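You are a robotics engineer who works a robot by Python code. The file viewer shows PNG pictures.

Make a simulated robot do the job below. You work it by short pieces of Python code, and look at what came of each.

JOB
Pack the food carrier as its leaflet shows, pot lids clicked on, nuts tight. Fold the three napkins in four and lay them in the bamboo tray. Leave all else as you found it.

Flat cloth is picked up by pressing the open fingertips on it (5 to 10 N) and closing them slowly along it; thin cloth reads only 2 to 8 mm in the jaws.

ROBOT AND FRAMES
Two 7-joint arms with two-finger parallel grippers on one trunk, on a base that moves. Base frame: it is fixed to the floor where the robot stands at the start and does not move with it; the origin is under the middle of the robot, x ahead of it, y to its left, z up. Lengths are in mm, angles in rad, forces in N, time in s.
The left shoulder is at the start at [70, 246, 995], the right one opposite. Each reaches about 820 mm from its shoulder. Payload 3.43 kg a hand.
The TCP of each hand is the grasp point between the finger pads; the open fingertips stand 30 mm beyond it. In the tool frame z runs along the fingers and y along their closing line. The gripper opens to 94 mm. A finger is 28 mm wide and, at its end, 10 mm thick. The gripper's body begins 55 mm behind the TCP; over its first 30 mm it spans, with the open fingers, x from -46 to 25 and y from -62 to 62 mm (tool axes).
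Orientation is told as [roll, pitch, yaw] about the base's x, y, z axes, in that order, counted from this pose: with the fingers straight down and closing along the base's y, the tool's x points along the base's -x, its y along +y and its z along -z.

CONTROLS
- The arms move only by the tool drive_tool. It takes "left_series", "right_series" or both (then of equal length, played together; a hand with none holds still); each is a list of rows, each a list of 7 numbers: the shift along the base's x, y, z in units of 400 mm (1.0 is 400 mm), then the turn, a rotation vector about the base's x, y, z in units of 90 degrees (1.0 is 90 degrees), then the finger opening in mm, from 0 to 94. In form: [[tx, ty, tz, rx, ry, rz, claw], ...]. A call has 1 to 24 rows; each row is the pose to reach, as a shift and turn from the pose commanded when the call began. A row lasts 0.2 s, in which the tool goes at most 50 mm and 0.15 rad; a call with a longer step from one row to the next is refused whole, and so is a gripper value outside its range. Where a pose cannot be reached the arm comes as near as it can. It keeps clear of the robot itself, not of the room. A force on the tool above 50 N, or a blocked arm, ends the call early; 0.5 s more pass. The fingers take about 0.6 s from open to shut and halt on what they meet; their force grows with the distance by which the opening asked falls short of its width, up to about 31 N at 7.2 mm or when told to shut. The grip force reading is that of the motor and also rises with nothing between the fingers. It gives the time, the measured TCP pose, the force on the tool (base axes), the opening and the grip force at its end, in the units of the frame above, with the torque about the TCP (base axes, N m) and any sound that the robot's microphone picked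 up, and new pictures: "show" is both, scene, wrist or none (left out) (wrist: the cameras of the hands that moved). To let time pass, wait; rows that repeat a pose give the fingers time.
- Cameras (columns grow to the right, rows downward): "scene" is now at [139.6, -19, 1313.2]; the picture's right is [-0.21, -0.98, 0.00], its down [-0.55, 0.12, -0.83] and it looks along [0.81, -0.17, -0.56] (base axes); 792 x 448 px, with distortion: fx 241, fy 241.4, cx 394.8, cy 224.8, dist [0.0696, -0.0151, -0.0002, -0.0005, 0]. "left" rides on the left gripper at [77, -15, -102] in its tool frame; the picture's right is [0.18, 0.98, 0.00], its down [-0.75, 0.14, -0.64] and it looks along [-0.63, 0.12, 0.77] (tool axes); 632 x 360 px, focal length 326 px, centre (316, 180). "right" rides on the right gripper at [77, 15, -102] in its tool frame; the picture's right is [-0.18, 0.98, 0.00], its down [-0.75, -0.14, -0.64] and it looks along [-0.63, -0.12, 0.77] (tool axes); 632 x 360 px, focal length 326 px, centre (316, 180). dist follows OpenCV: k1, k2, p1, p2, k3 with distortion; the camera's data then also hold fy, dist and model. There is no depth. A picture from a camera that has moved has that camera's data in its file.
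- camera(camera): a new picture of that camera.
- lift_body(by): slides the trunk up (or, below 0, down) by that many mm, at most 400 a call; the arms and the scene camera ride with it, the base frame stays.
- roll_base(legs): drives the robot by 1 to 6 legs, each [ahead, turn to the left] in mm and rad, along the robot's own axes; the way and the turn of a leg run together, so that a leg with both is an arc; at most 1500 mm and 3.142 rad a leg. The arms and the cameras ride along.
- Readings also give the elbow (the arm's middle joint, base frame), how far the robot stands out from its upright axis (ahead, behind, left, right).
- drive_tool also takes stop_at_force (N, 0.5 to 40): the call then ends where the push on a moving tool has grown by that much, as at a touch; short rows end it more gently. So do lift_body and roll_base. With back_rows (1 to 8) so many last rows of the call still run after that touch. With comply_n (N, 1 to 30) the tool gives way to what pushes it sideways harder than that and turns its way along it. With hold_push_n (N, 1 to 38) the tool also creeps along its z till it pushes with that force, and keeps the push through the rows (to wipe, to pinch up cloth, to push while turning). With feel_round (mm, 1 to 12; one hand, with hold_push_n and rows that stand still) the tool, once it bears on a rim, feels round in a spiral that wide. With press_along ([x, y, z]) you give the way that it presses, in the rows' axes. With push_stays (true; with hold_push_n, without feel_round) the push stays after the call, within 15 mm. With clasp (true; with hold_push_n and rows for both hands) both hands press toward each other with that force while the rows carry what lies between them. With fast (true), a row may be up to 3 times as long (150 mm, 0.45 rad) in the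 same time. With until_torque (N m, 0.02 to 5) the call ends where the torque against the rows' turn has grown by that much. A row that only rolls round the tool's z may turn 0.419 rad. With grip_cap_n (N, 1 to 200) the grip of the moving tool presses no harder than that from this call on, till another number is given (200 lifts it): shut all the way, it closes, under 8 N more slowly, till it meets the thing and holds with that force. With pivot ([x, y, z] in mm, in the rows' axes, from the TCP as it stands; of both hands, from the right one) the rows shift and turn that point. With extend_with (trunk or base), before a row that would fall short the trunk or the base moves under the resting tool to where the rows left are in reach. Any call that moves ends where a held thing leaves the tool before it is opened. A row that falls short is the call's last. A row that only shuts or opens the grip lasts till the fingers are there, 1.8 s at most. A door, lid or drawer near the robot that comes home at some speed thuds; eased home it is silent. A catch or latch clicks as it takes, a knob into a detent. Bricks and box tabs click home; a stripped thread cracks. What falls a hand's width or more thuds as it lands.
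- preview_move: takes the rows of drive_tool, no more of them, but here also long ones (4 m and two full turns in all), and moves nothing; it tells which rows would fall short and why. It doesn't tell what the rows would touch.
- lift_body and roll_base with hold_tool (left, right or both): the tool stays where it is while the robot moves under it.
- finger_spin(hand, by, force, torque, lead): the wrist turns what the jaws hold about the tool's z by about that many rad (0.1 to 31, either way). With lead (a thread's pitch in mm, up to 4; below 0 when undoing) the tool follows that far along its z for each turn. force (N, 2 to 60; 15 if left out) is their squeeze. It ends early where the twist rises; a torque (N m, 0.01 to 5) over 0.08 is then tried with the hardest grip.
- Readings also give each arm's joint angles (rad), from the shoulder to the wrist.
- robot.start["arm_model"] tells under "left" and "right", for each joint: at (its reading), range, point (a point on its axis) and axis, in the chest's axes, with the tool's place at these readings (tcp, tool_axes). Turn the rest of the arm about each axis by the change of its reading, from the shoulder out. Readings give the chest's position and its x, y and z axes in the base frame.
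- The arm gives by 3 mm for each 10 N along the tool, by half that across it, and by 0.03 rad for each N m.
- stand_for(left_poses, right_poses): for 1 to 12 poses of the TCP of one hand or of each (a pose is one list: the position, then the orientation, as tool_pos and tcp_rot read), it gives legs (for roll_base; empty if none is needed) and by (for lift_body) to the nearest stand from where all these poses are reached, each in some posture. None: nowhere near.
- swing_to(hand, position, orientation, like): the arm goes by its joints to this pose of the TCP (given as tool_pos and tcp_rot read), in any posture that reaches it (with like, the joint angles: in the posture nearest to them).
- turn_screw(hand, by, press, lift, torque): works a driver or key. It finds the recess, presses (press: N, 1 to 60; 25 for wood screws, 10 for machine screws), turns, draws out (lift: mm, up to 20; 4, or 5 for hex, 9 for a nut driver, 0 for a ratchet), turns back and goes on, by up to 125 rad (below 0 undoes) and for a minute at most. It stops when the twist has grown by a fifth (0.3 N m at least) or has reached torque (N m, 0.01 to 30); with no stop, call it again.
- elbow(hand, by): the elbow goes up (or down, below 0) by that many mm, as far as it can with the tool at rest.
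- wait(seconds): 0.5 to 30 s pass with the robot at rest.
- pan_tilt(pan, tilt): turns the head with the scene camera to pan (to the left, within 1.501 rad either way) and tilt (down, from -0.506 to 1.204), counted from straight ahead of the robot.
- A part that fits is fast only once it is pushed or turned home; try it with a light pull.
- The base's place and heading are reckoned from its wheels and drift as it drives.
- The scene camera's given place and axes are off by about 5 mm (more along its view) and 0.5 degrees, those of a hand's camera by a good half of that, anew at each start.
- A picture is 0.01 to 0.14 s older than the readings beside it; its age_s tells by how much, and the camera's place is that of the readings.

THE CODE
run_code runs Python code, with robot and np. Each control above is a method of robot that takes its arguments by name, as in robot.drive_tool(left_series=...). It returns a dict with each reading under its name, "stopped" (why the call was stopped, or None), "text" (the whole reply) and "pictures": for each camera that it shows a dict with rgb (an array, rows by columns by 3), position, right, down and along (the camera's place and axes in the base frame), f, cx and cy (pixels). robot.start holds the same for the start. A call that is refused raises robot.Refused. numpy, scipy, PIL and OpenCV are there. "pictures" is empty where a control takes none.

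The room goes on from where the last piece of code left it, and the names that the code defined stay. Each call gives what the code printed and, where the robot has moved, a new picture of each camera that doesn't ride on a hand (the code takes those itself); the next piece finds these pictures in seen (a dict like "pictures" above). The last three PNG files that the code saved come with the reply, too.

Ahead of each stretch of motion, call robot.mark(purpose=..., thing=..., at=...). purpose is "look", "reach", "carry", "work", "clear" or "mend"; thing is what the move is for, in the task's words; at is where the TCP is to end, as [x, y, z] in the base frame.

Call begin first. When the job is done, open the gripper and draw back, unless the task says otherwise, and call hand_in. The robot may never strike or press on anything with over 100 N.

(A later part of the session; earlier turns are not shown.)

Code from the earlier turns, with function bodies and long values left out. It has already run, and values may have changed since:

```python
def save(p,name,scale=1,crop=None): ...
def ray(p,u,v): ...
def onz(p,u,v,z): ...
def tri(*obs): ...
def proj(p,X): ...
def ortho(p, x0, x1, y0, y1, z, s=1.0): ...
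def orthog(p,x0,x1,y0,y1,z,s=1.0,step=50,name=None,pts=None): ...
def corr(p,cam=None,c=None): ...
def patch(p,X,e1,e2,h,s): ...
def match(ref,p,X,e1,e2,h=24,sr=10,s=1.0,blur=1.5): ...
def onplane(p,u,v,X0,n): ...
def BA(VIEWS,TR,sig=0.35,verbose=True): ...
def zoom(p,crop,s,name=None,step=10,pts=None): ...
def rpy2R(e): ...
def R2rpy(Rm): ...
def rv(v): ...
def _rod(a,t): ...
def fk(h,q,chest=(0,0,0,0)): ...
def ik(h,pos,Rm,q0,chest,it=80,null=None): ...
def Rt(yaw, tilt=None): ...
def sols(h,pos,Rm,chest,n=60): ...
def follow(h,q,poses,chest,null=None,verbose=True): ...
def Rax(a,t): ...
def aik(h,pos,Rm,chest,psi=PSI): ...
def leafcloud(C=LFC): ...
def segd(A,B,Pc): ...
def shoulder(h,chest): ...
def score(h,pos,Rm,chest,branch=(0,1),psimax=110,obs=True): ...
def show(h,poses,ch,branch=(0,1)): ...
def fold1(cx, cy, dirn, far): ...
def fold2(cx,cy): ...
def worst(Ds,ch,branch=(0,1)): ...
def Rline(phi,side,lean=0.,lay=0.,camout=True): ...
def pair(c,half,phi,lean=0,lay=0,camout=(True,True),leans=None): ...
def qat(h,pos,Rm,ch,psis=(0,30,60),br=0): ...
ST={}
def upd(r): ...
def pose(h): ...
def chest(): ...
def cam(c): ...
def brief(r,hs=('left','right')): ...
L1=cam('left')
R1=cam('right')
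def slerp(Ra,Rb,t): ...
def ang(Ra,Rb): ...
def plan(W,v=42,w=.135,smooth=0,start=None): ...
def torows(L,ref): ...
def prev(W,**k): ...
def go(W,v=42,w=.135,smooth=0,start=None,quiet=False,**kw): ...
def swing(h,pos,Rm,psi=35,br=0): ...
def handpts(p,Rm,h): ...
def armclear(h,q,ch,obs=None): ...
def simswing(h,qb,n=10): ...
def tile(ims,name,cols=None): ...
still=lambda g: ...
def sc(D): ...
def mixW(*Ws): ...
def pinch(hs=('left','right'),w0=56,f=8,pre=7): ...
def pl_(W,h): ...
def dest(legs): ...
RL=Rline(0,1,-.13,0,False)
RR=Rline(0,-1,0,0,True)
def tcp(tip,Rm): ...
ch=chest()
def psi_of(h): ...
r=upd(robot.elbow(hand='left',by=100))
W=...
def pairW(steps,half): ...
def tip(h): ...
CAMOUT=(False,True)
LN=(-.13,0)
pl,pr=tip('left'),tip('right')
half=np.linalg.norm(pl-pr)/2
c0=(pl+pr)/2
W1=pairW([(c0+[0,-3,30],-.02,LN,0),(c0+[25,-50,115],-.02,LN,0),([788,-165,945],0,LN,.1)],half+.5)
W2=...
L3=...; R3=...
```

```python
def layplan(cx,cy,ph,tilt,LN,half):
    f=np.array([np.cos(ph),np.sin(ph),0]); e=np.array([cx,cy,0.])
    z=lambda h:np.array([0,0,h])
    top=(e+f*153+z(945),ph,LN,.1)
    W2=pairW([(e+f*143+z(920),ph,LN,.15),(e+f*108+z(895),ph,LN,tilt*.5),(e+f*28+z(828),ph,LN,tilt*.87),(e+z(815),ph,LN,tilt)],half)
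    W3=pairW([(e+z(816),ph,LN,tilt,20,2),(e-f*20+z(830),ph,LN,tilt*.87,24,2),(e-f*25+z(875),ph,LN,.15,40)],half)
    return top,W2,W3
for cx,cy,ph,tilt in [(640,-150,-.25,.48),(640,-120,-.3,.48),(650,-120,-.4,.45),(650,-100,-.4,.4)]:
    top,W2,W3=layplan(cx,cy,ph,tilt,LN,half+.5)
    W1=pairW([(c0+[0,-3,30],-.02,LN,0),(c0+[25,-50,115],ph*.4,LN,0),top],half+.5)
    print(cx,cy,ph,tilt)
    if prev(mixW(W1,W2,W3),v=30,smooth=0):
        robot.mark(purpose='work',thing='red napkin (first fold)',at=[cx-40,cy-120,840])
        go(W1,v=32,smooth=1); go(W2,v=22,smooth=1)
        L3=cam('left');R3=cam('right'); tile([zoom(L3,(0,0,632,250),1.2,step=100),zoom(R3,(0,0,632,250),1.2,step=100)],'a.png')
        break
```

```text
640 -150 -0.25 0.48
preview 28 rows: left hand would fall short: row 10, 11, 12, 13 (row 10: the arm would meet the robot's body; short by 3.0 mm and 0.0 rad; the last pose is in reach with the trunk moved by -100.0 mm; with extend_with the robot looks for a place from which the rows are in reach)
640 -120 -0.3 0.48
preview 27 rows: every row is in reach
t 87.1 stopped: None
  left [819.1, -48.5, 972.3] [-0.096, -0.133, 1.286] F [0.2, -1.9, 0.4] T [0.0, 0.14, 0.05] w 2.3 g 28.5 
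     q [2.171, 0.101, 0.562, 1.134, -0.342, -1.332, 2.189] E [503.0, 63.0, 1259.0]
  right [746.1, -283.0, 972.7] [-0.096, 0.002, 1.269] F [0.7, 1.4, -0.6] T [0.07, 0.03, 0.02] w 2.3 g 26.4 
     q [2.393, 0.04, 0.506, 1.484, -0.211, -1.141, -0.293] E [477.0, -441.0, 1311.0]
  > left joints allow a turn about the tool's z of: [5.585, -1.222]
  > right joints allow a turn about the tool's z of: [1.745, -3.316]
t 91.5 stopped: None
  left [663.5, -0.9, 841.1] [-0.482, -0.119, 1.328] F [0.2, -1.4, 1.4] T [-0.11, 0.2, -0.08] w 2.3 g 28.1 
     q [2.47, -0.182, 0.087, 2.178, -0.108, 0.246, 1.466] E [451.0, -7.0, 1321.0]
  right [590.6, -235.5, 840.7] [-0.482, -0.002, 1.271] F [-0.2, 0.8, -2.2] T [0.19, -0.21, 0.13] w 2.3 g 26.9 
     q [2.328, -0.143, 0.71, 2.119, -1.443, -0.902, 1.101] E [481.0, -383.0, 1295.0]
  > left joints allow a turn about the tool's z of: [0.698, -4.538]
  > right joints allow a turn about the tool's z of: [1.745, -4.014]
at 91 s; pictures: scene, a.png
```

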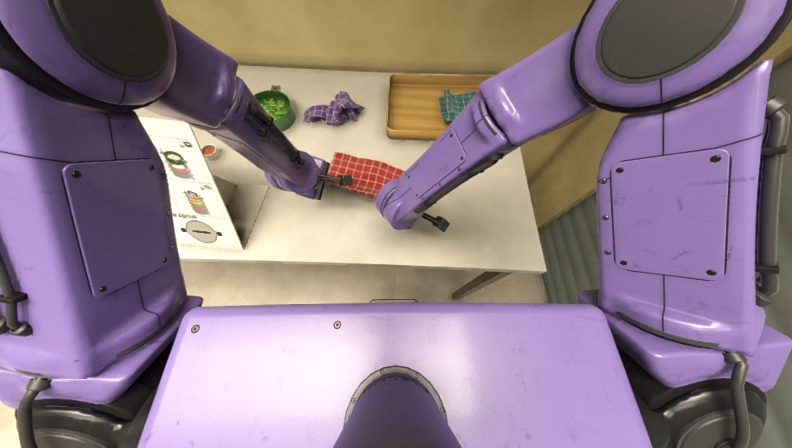

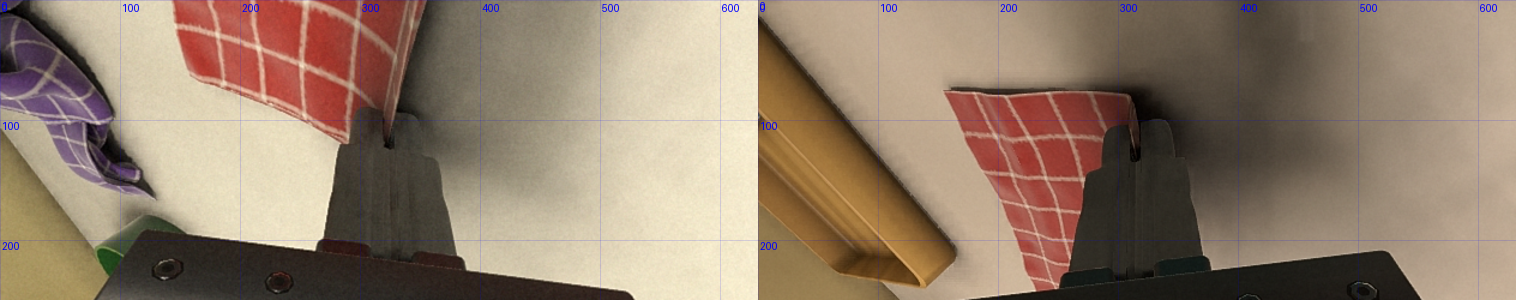

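```python
robot.mark(purpose='clear',thing='red napkin',at=[575,-230,905])
go(W3,v=25)
L3=cam('left');R3=cam('right'); S3=cam('scene')
tile([orthog(p,540,840,-320,60,806,1.8,50) for p in (L3,R3,S3)],'a.png',2)
```

```text
t 93.3 stopped: None
  left [647.5, 4.9, 904.2] [-0.154, -0.127, 1.293] F [0.6, -0.6, 0.5] T [0.08, 0.08, 0.02] w 40.3 g 0.1 
     q [2.663, -0.161, 0.117, 2.084, 0.061, -0.457, 1.611] E [408.0, -2.0, 1357.0]
  right [575.0, -230.6, 904.5] [-0.147, 0.005, 1.271] F [-0.2, -0.7, -0.5] T [0.1, -0.04, 0.01] w 40.1 g 0.2 
     q [2.337, 0.185, 0.852, 2.087, -0.909, -1.026, 0.538] E [483.0, -475.0, 1303.0]
  > left joints allow a turn about the tool's z of: [5.76, -0.873]
  > right joints allow a turn about the tool's z of: [2.618, -4.014]
at 93 s; pictures: scene, a.png
```

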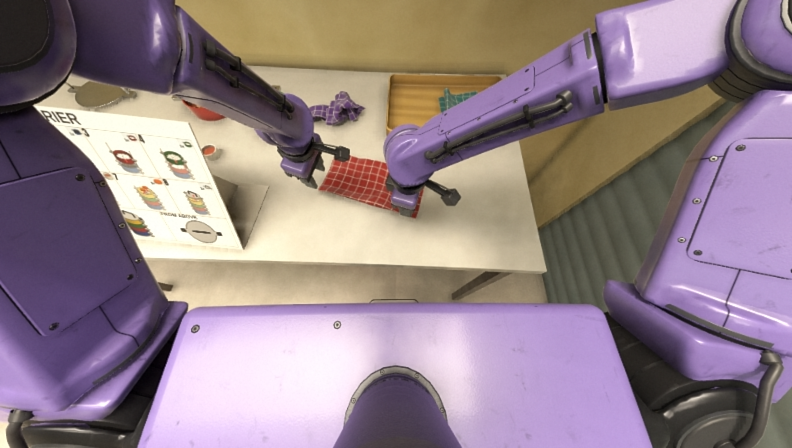

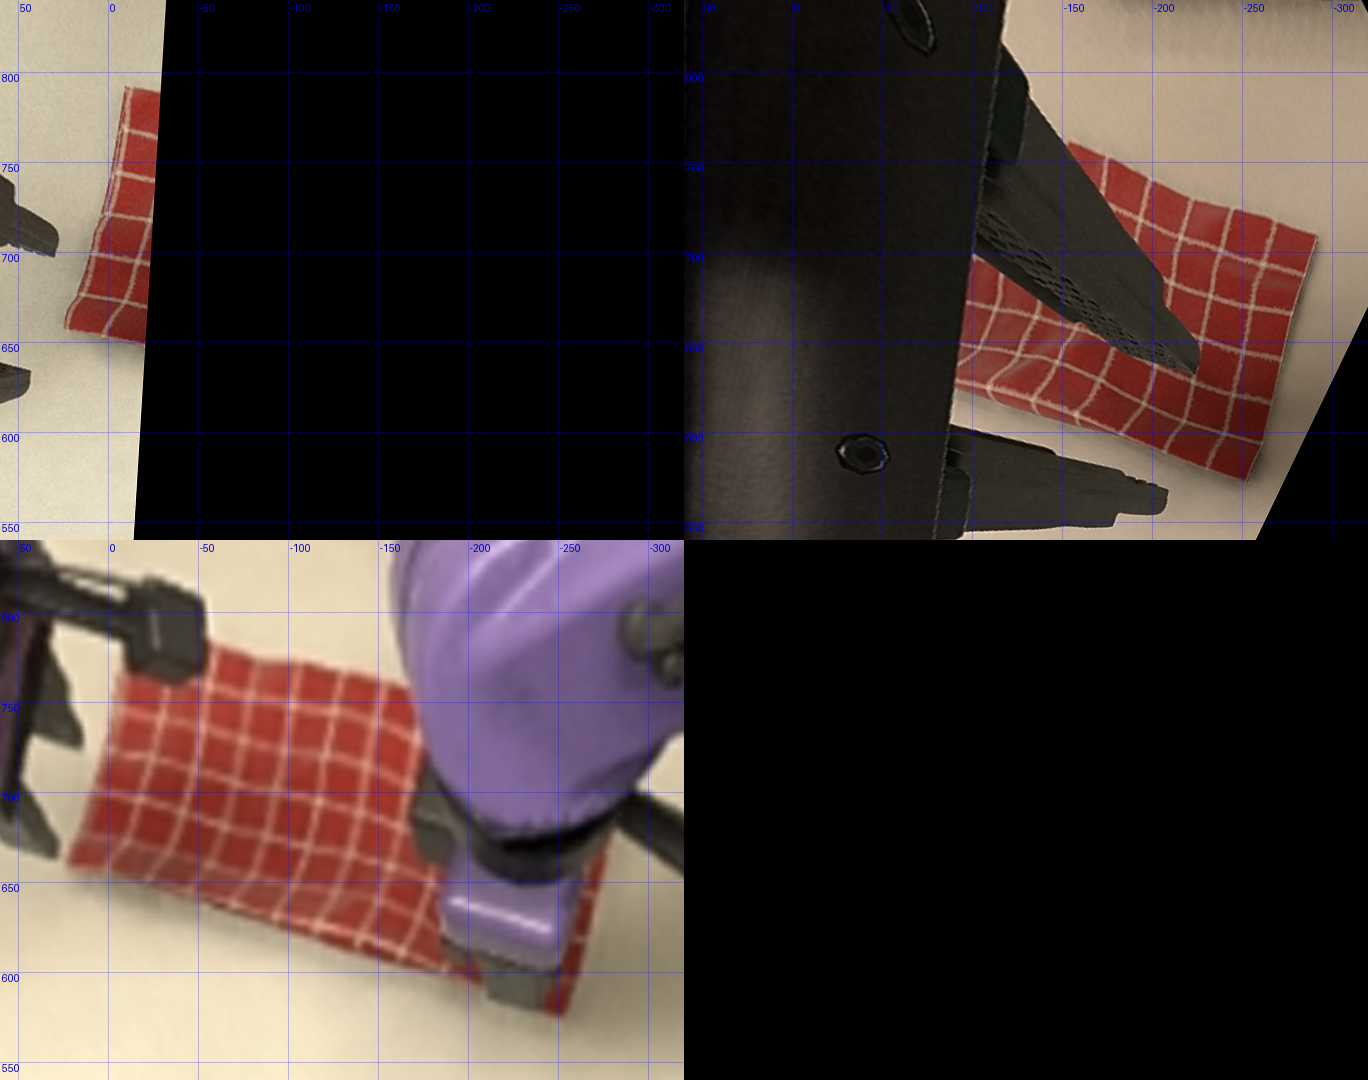

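```python
CAMOUT=(True,True); c2=np.array([688,-133,800]); ph2=1.31; h2=55; ln2=.1
robot.mark(purpose='reach',thing='red napkin (second fold)',at=[744,-148,833])
Wa={'left':[([635,-50,900],Rt(.35),56)],'right':[([690,-228,900],Rt(2.1),56)]}
W=mixW(Wa,pairW([(c2+[0,0,55],ph2,ln2,0,56),(c2+[0,0,18],ph2,ln2,0,56),(c2+[0,0,7],ph2,ln2,0,56)],h2))
if prev(W,smooth=0):
    go(W,smooth=1)
    robot.mark(purpose='work',thing='red napkin (second fold)',at=[744,-148,833])
    pinch()
    L3=cam('left');R3=cam('right'); tile([zoom(L3,(0,0,632,250),1.2,step=100),zoom(R3,(0,0,632,250),1.2,step=100)],'a.png')
```

```text
preview 16 rows: every row is in reach
t 97.0 stopped: None
  left [632.2, -118.0, 837.7] [0.0, -0.098, -0.258] F [0.2, 0.9, 0.3] T [-0.14, 0.01, 0.01] w 56.2 g 0.1 
     q [2.36, -0.068, 0.443, 1.925, -0.524, -0.524, 0.803] E [472.0, 16.0, 1302.0]
  right [744.4, -148.1, 837.1] [-0.002, -0.105, 2.883] F [0.5, -0.3, 1.5] T [0.03, 0.04, -0.01] w 56.0 g 0.1 
     q [1.574, -0.061, 1.218, 0.881, -0.761, -1.602, -1.499] E [547.0, -396.0, 1108.0]
  > left joints allow a turn about the tool's z of: [4.538, -1.222]
  > right joints allow a turn about the tool's z of: [4.887, -1.571]
t 105.6 stopped: None
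  left [632.1, -118.8, 831.9] [0.002, -0.101, -0.258] F [0.0, -0.7, 7.0] T [-0.11, 0.05, 0.02] w 7.2 g 6.8 
     q [2.342, -0.084, 0.435, 1.915, -0.525, -0.506, 0.798] E [475.0, 13.0, 1298.0]
  right [742.4, -147.9, 832.5] [-0.002, -0.103, 2.883] F [-1.5, -0.5, 8.4] T [-0.02, 0.0, 0.0] w 3.2 g 30.9 
     q [1.571, -0.066, 1.204, 0.876, -0.759, -1.587, -1.51] E [546.0, -395.0, 1106.0]
  > left joints allow a turn about the tool's z of: [4.363, -1.222]
  > right joints allow a turn about the tool's z of: [4.887, -1.571]
at 106 s; pictures: scene, a.png
```

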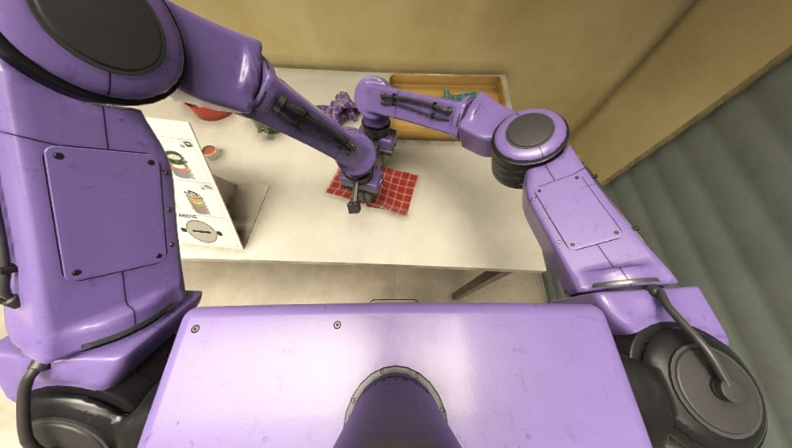

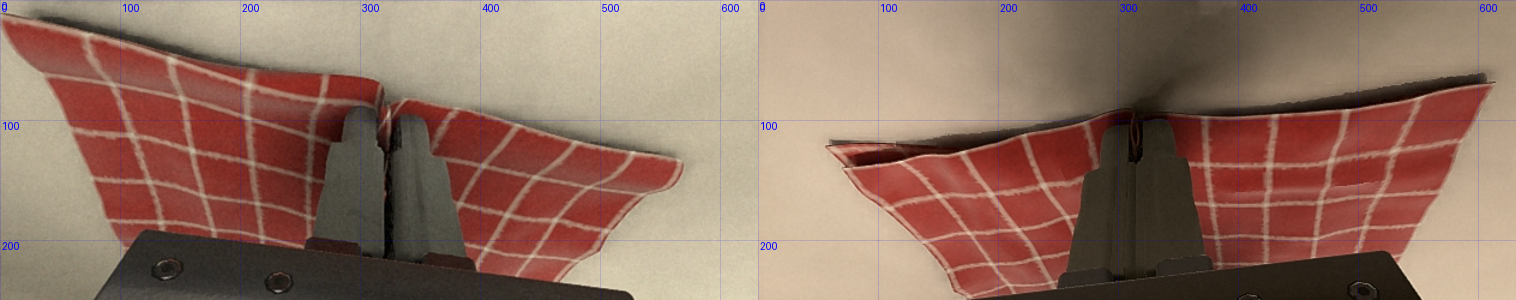

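```python
robot.mark(purpose='carry',thing='red napkin',at=[750,-310,1017])
h2=np.linalg.norm(tip('left')-tip('right'))/2-1.5; print(h2)
W=pairW([(c2+[0,0,40],ph2,ln2,0),(c2+[0,-10,140],ph2-.15,ln2,0),([760,-258,990],0,ln2,.4)],h2)
if prev(W,v=30,smooth=1): go(W,v=30,smooth=1)
L3=cam('left');R3=cam('right'); tile([zoom(L3,(100,0,500,200),2,step=50),zoom(R3,(100,0,500,200),2,step=50)],'a.png')
zoom(cam('scene'),(340,60,520,200),6,'b.png',20)
```

```text
52.48322905335313
preview 16 rows: every row is in reach
t 109.4 stopped: None
  left [749.6, -202.5, 1014.3] [0.4, -0.089, -1.611] F [0.5, 0.6, 0.8] T [-0.19, 0.12, -0.07] w 2.7 g 30.6 
     q [2.328, 0.11, 0.857, 1.548, -0.782, -1.007, -0.204] E [474.0, 58.0, 1303.0]
  right [749.3, -313.5, 1014.0] [-0.396, -0.094, 1.606] F [-1.1, -0.7, -1.4] T [0.21, -0.19, 0.09] w 3.2 g 30.7 
     q [2.262, 0.593, 0.946, 1.791, -1.037, -1.175, -0.171] E [470.0, -586.0, 1266.0]
  > left joints allow a turn about the tool's z of: [3.142, -2.618]
  > right joints allow a turn about the tool's z of: [4.363, -2.967]
at 110 s; pictures: scene, a.png, b.png
```

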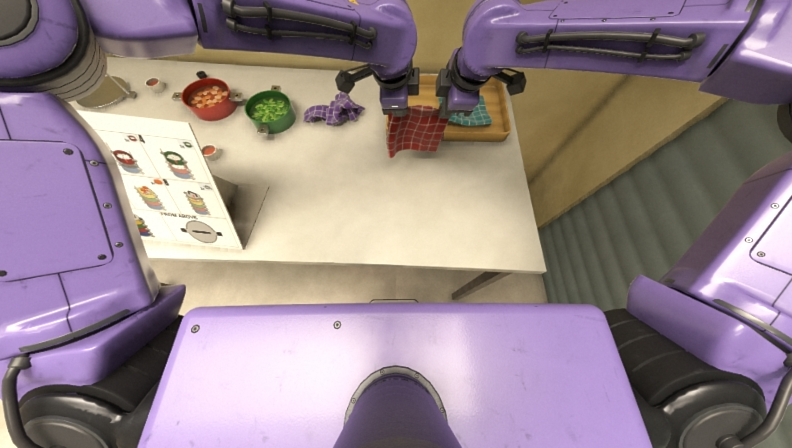

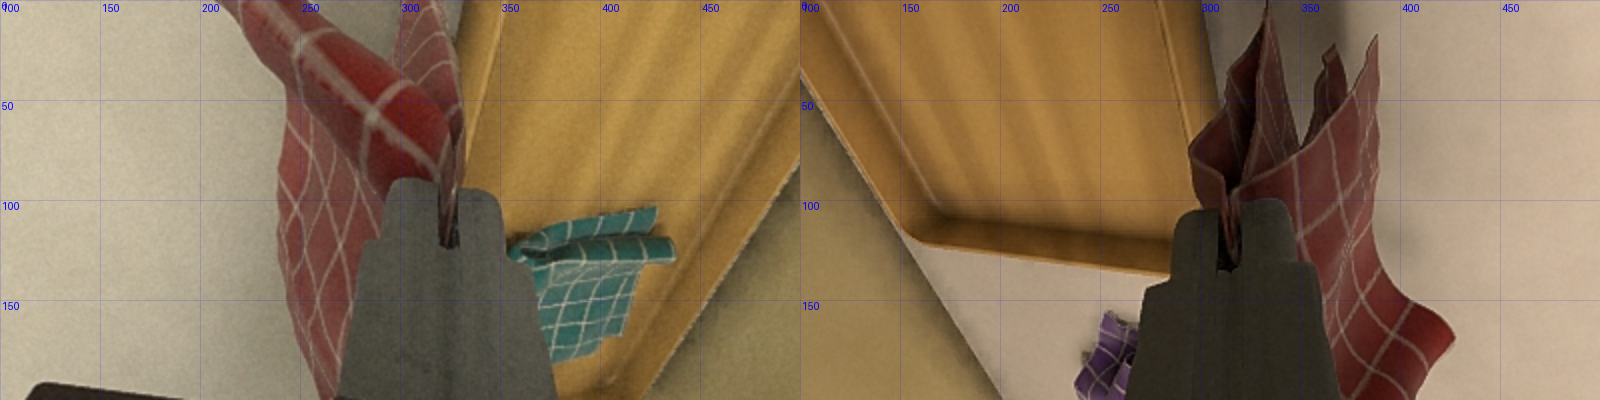

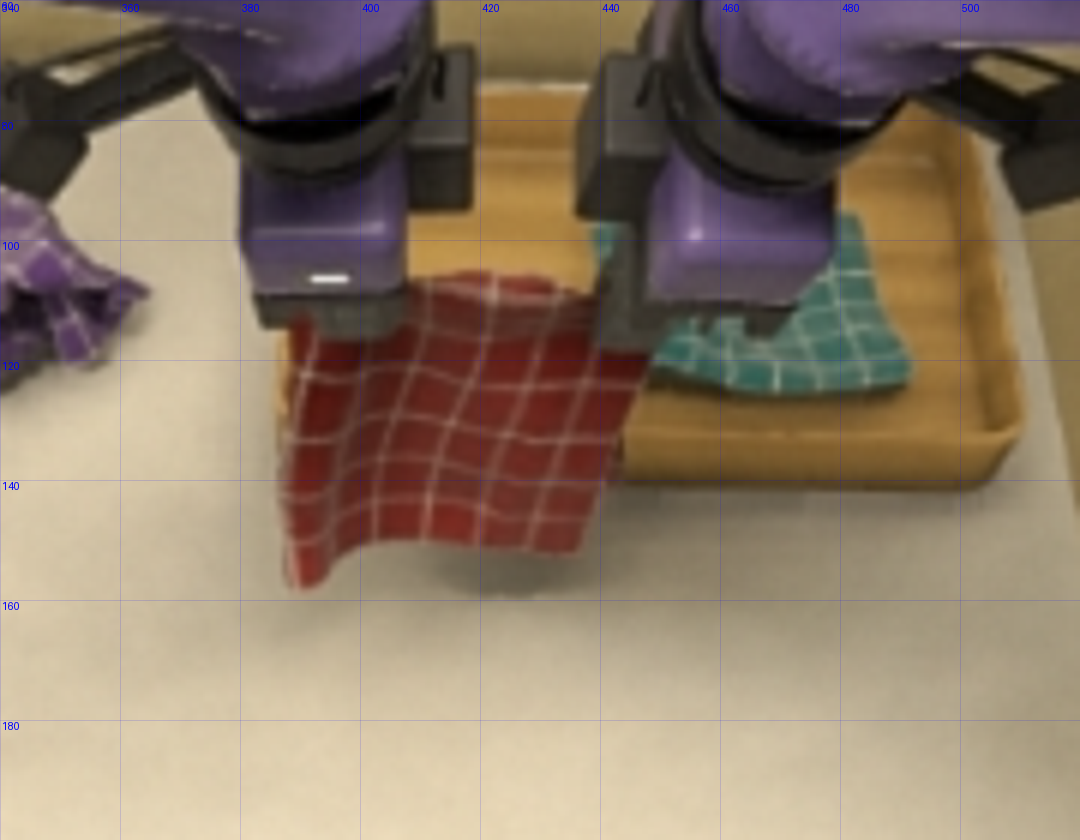

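```python
robot.mark(purpose='carry',thing='red napkin',at=[910,-320,852])
r=upd(robot.roll_base(legs=[[235,0]])); brief(r); print(ST['robot x, y, heading'])
S6=cam('scene')
for u,v in [(389,128),(386,197)]: print(onz(S6,u,v,842))
yy=-264
Wa=pairW([([1050,yy,985],0,ln2,.7),([1070,yy,945],0,ln2,.8)],h2)
Wb=pairW([([1070,yy,922],0,ln2,.8),([1030,yy,905],0,ln2,.78),([958,yy,848],0,ln2,.6),([925,yy,827],0,ln2,.5)],h2)
if prev(mixW(Wa,Wb),v=30):
    go(Wa,v=30,quiet=True); 
    L3=cam('left');R3=cam('right'); tile([zoom(L3,(100,0,500,200),2,step=50),zoom(R3,(100,0,500,200),2,step=50)],'a.png')
    zoom(cam('scene'),(360,80,540,220),6,'b.png',20)
```

```text
t 112.2 stopped: None
  left [980.5, -201.4, 1015.9] [0.402, -0.089, -1.611] F [0.1, 0.1, 1.3] T [-0.07, 0.1, -0.03] w 2.7 g 31.3 
     q [2.33, 0.11, 0.857, 1.548, -0.782, -1.007, -0.202] E [708.0, 60.0, 1303.0]
  right [980.0, -312.0, 1015.5] [-0.403, -0.093, 1.607] F [-1.4, -0.9, -1.0] T [0.2, -0.18, 0.08] w 3.2 g 30.9 
     q [2.264, 0.592, 0.946, 1.794, -1.042, -1.171, -0.171] E [702.0, -584.0, 1266.0]
[418.8, -202.6, 0.018]
[1093.94 -173.33  842.  ]
[ 853.25 -170.61  842.  ]
preview 13 rows: every row is in reach
at 115 s; pictures: scene, a.png, b.png
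```

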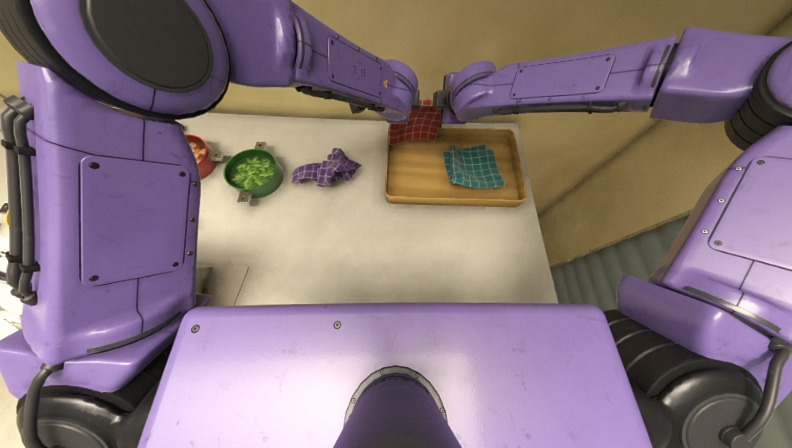

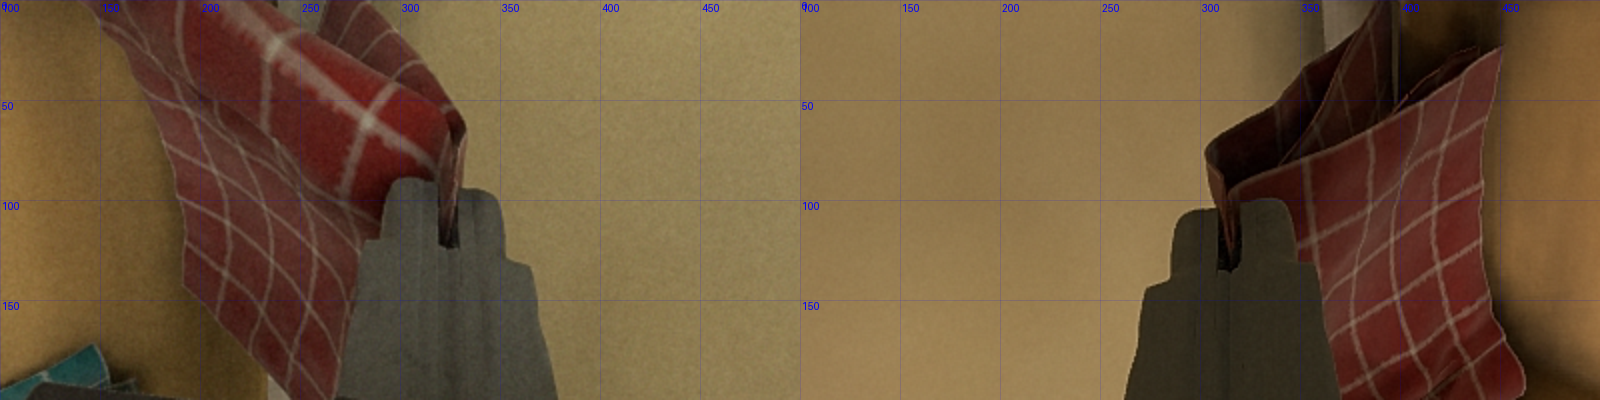

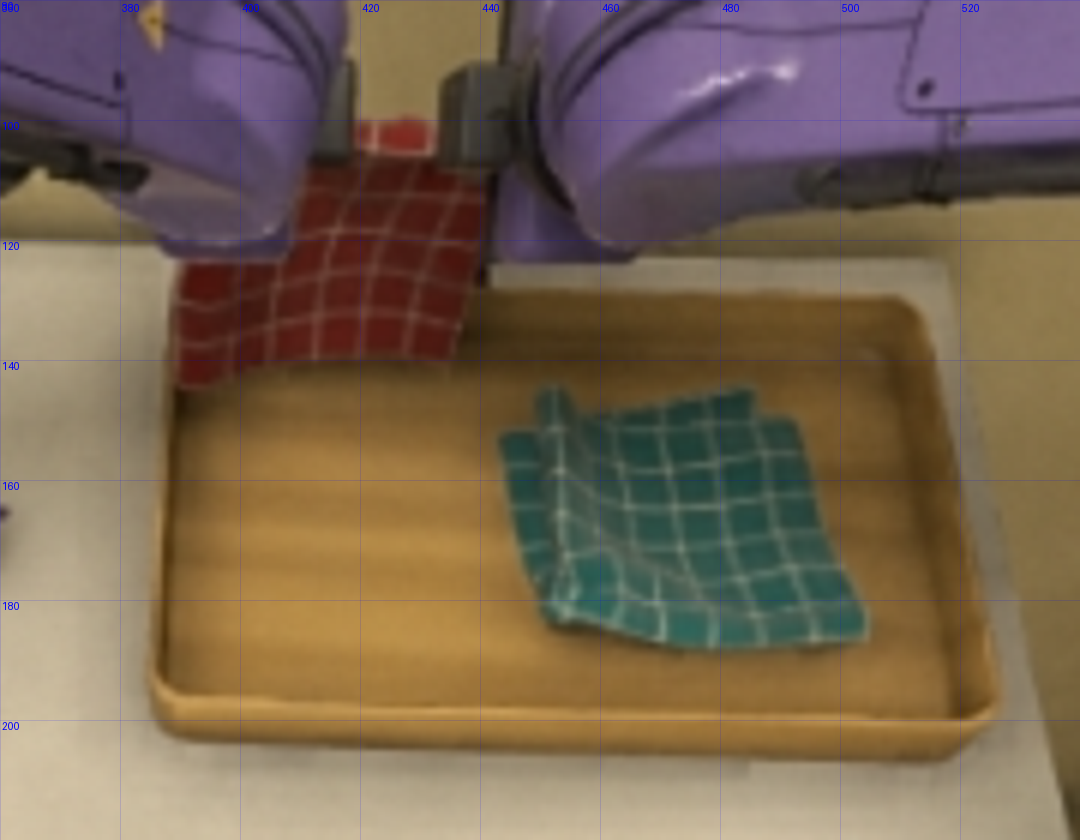

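```python
yy=-267
Wb=pairW([([1070,yy,922],0,ln2,.8),([1030,yy,905],0,ln2,.78),([958,yy,848],0,ln2,.6),([925,yy+4,827],0,ln2,.5)],h2)
go(Wb,v=20)
L3=cam('left');R3=cam('right'); tile([zoom(L3,(200,0,600,250),2,step=100),zoom(R3,(80,0,480,250),2,step=100)],'a.png')
```

```text
t 117.8 stopped: None
  left [911.2, -208.2, 853.7] [0.504, -0.086, -1.62] F [0.9, 1.5, 1.5] T [-0.19, 0.16, -0.14] w 2.7 g 31.1 
     q [2.3, -0.182, 0.611, 1.861, -1.566, -0.525, 0.567] E [712.0, -18.0, 1287.0]
  right [910.6, -318.9, 853.4] [-0.503, -0.093, 1.62] F [-1.7, -1.5, -0.7] T [0.26, -0.24, 0.13] w 3.2 g 30.8 
     q [2.066, 0.621, 0.744, 2.128, -1.869, -0.934, 0.401] E [724.0, -594.0, 1216.0]
  > left joints allow a turn about the tool's z of: [3.491, -2.443]
  > right joints allow a turn about the tool's z of: [2.618, -4.712]
at 118 s; pictures: scene, a.png
```

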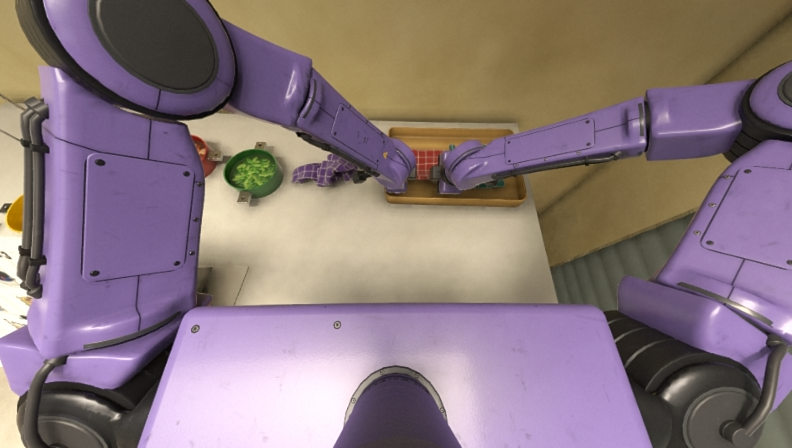

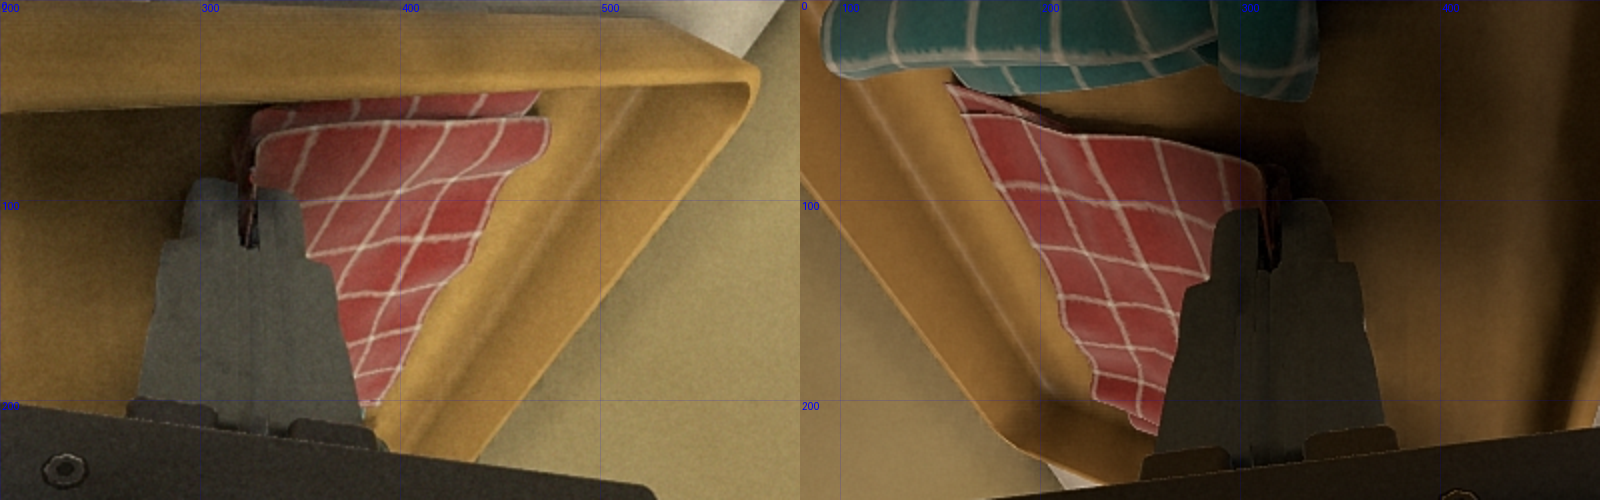

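```python
robot.mark(purpose='clear',thing='red napkin',at=[890,-320,915])
yy=-263
W=pairW([([925,yy,827],0,ln2,.5,22,2),([908,yy,842],0,ln2,.45,26,2),([895,yy,885],0,ln2,.3,40)],h2)
go(W,v=25,quiet=True)
robot.mark(purpose='reach',thing='purple napkin',at=[930,30,960])
W={'left':[([900,-120,955],Rt(-1.57),56),([935,20,965],Rt(-1.57),56)],'right':[([880,-290,955],Rt(1.57),56),([880,-190,965],Rt(1.57),56)]}
if prev(W): go(W,smooth=1)
L3=cam('left');R3=cam('right'); S3=cam('scene'); save(L3,'l.png',2); save(R3,'r.png',2)
zoom(S3,(270,110,540,220),5,'b.png',20)
```

```text
preview 7 rows: every row is in reach
t 121.7 stopped: None
  left [935.1, 20.2, 965.5] [-0.005, 0.002, -1.567] F [-0.1, 0.3, -0.4] T [-0.05, -0.01, 0.03] w 55.7 g 0.2 
     q [2.325, 0.613, 0.689, 1.717, -0.588, -1.389, -0.485] E [677.0, 201.0, 1271.0]
  right [880.4, -189.8, 965.8] [0.002, -0.002, 1.573] F [0.0, -0.6, 0.1] T [0.1, 0.0, -0.01] w 56.0 g 0.0 
     q [2.175, 0.199, 1.023, 1.663, -0.571, -1.391, 0.014] E [741.0, -473.0, 1269.0]
  > left joints allow a turn about the tool's z of: [2.967, -4.363]
  > right joints allow a turn about the tool's z of: [2.793, -3.84]
at 122 s; pictures: scene, l.png, r.png, b.png
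```

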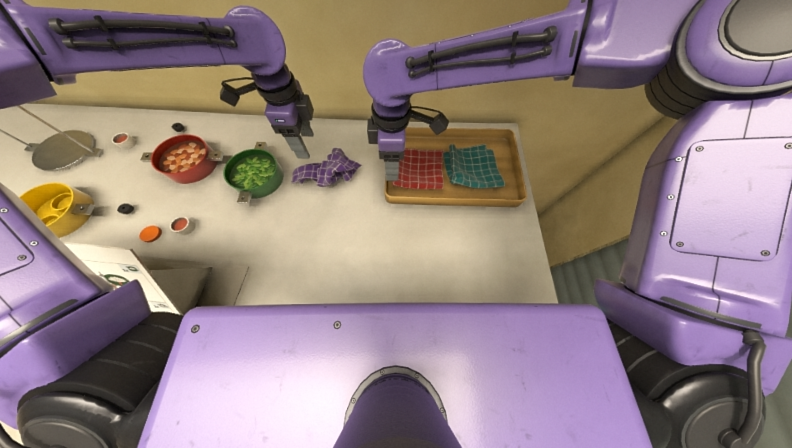

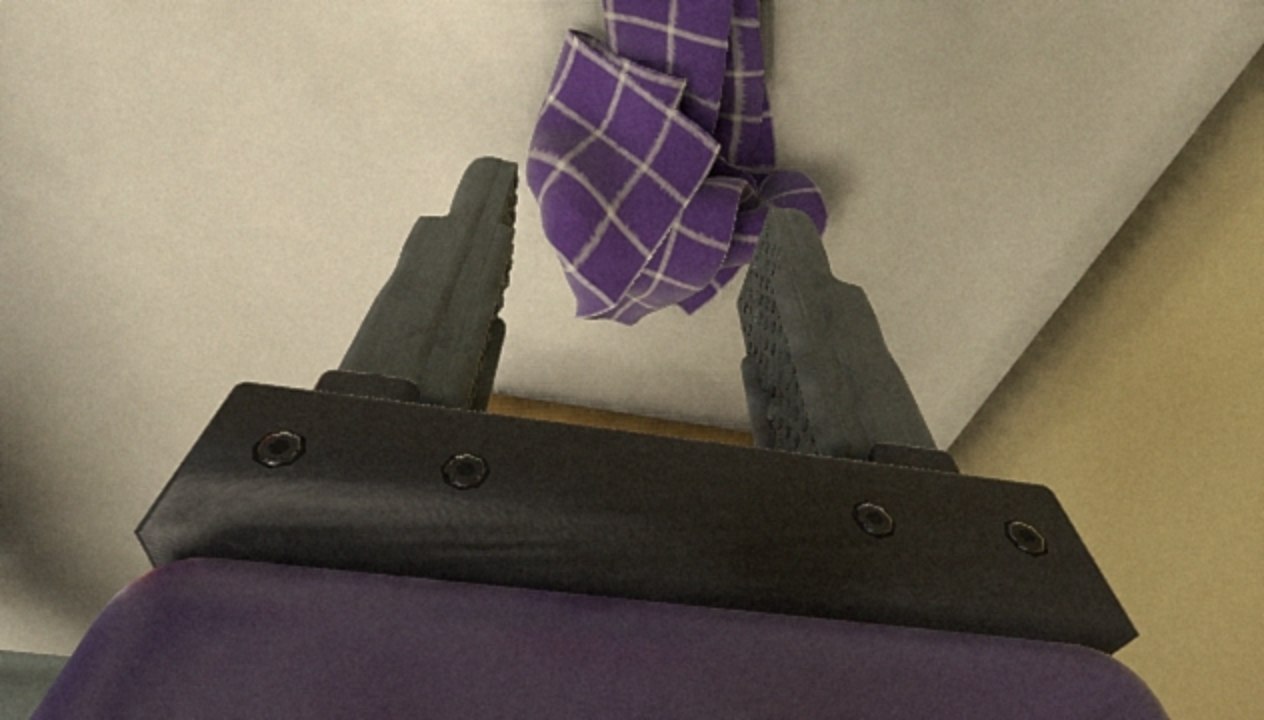

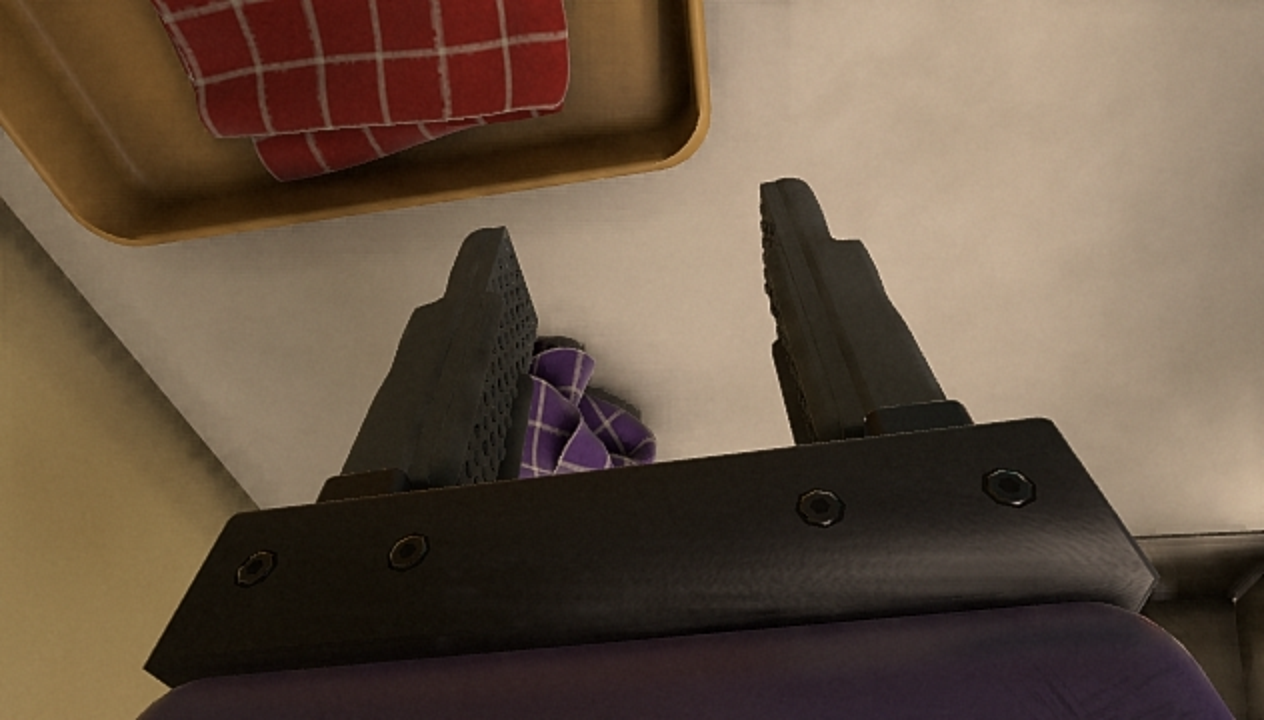

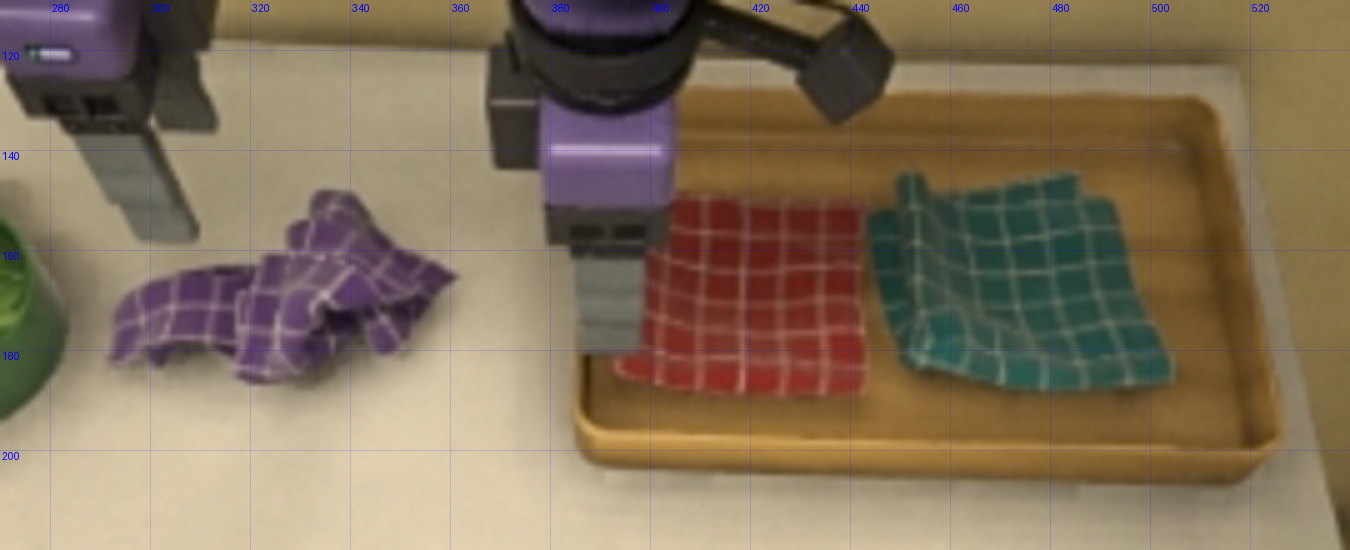

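```python
L4,R4,S7=L3,R3,S3
tile([orthog(p,880,1070,-120,130,815,3,50) for p in (L4,S7,L1,R1)],'a.png',2)
zoom(L4,(240,0,440,180),6,'b.png',20)
```

```text
at 122 s; pictures: a.png, b.png
```

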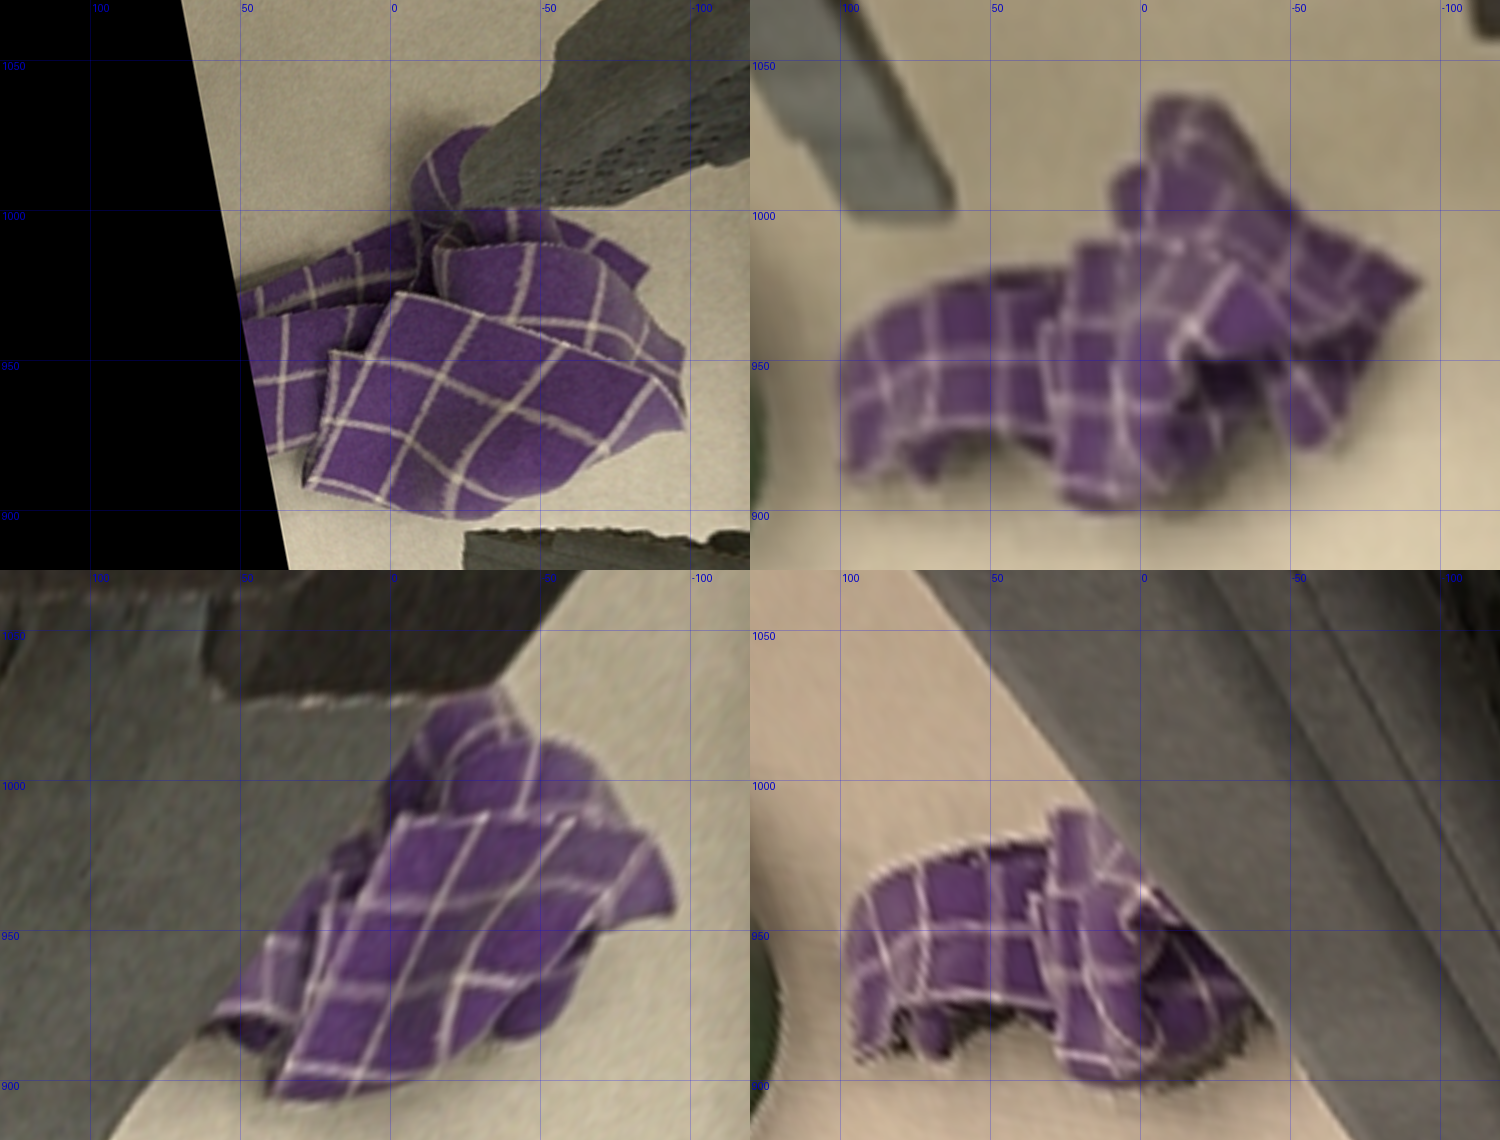

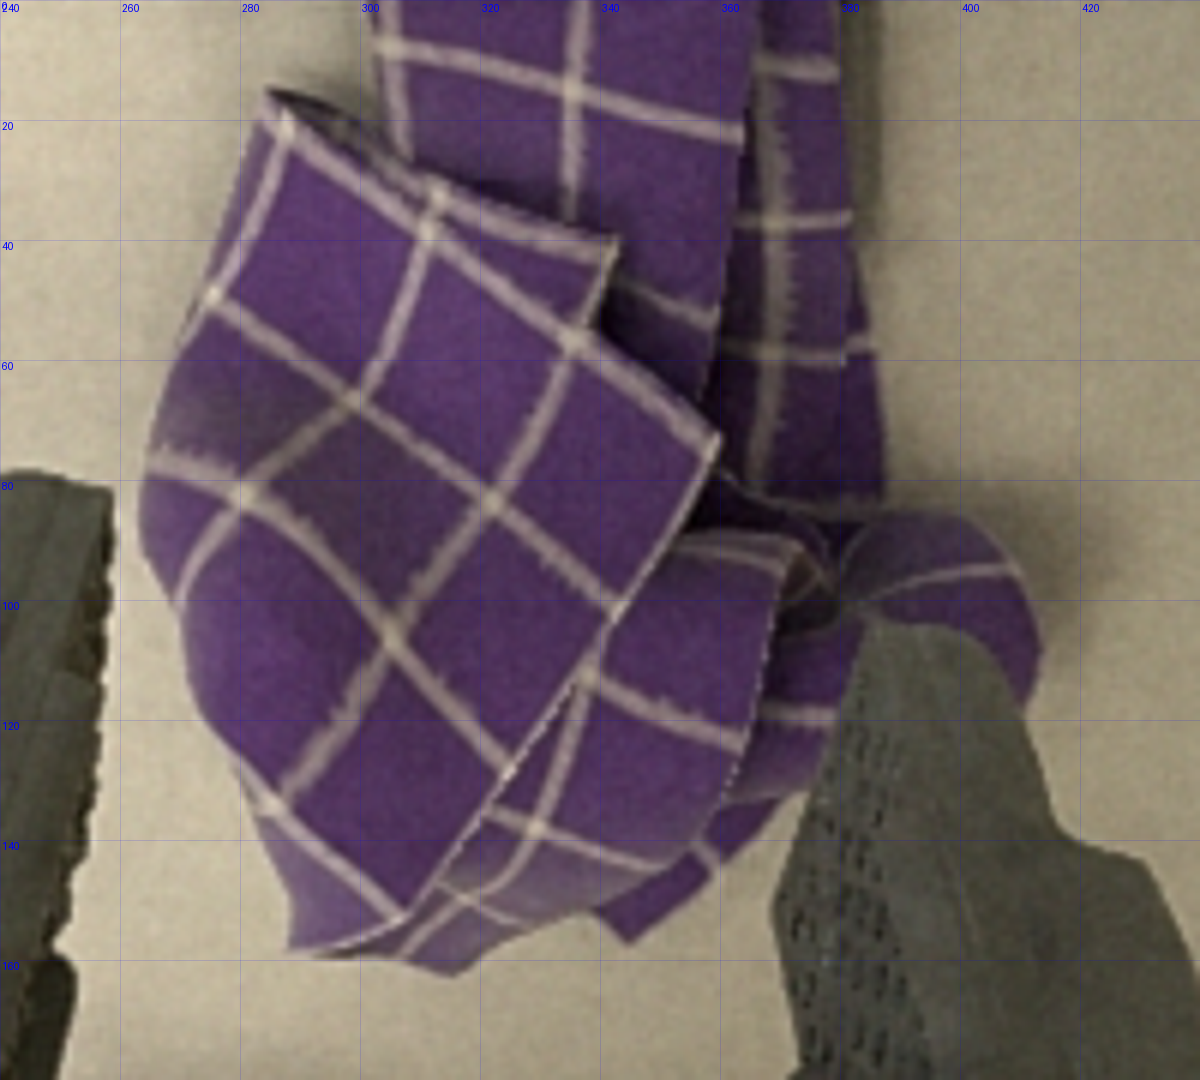

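```python
print('C',tri((L4,344.8,157),(S7,361.5,165.3)))
print('A',tri((L4,359.5,72),(S7,322.5,160.8)))
for z in (803,810,820): print(z,onz(L4,344.8,157,z),onz(S7,361.5,165.3,z))
zoom(S7,(285,135,375,195),12,'a.png',10)
zoom(R4,(240,150,350,250),8,'b.png',10)
```

```text
C (array([982.83, -92.35, 805.9 ]), [0.1, 0.1])
A (array([965.17,  10.42, 846.31]), [0.6, 0.6])
803 [983.41 -94.28 803.  ] [985.19 -91.88 803.  ]
810 [981.78 -89.41 810.  ] [979.8  -93.11 810.  ]
820 [979.44 -82.45 820.  ] [972.11 -94.86 820.  ]
at 122 s; pictures: a.png, b.png
```

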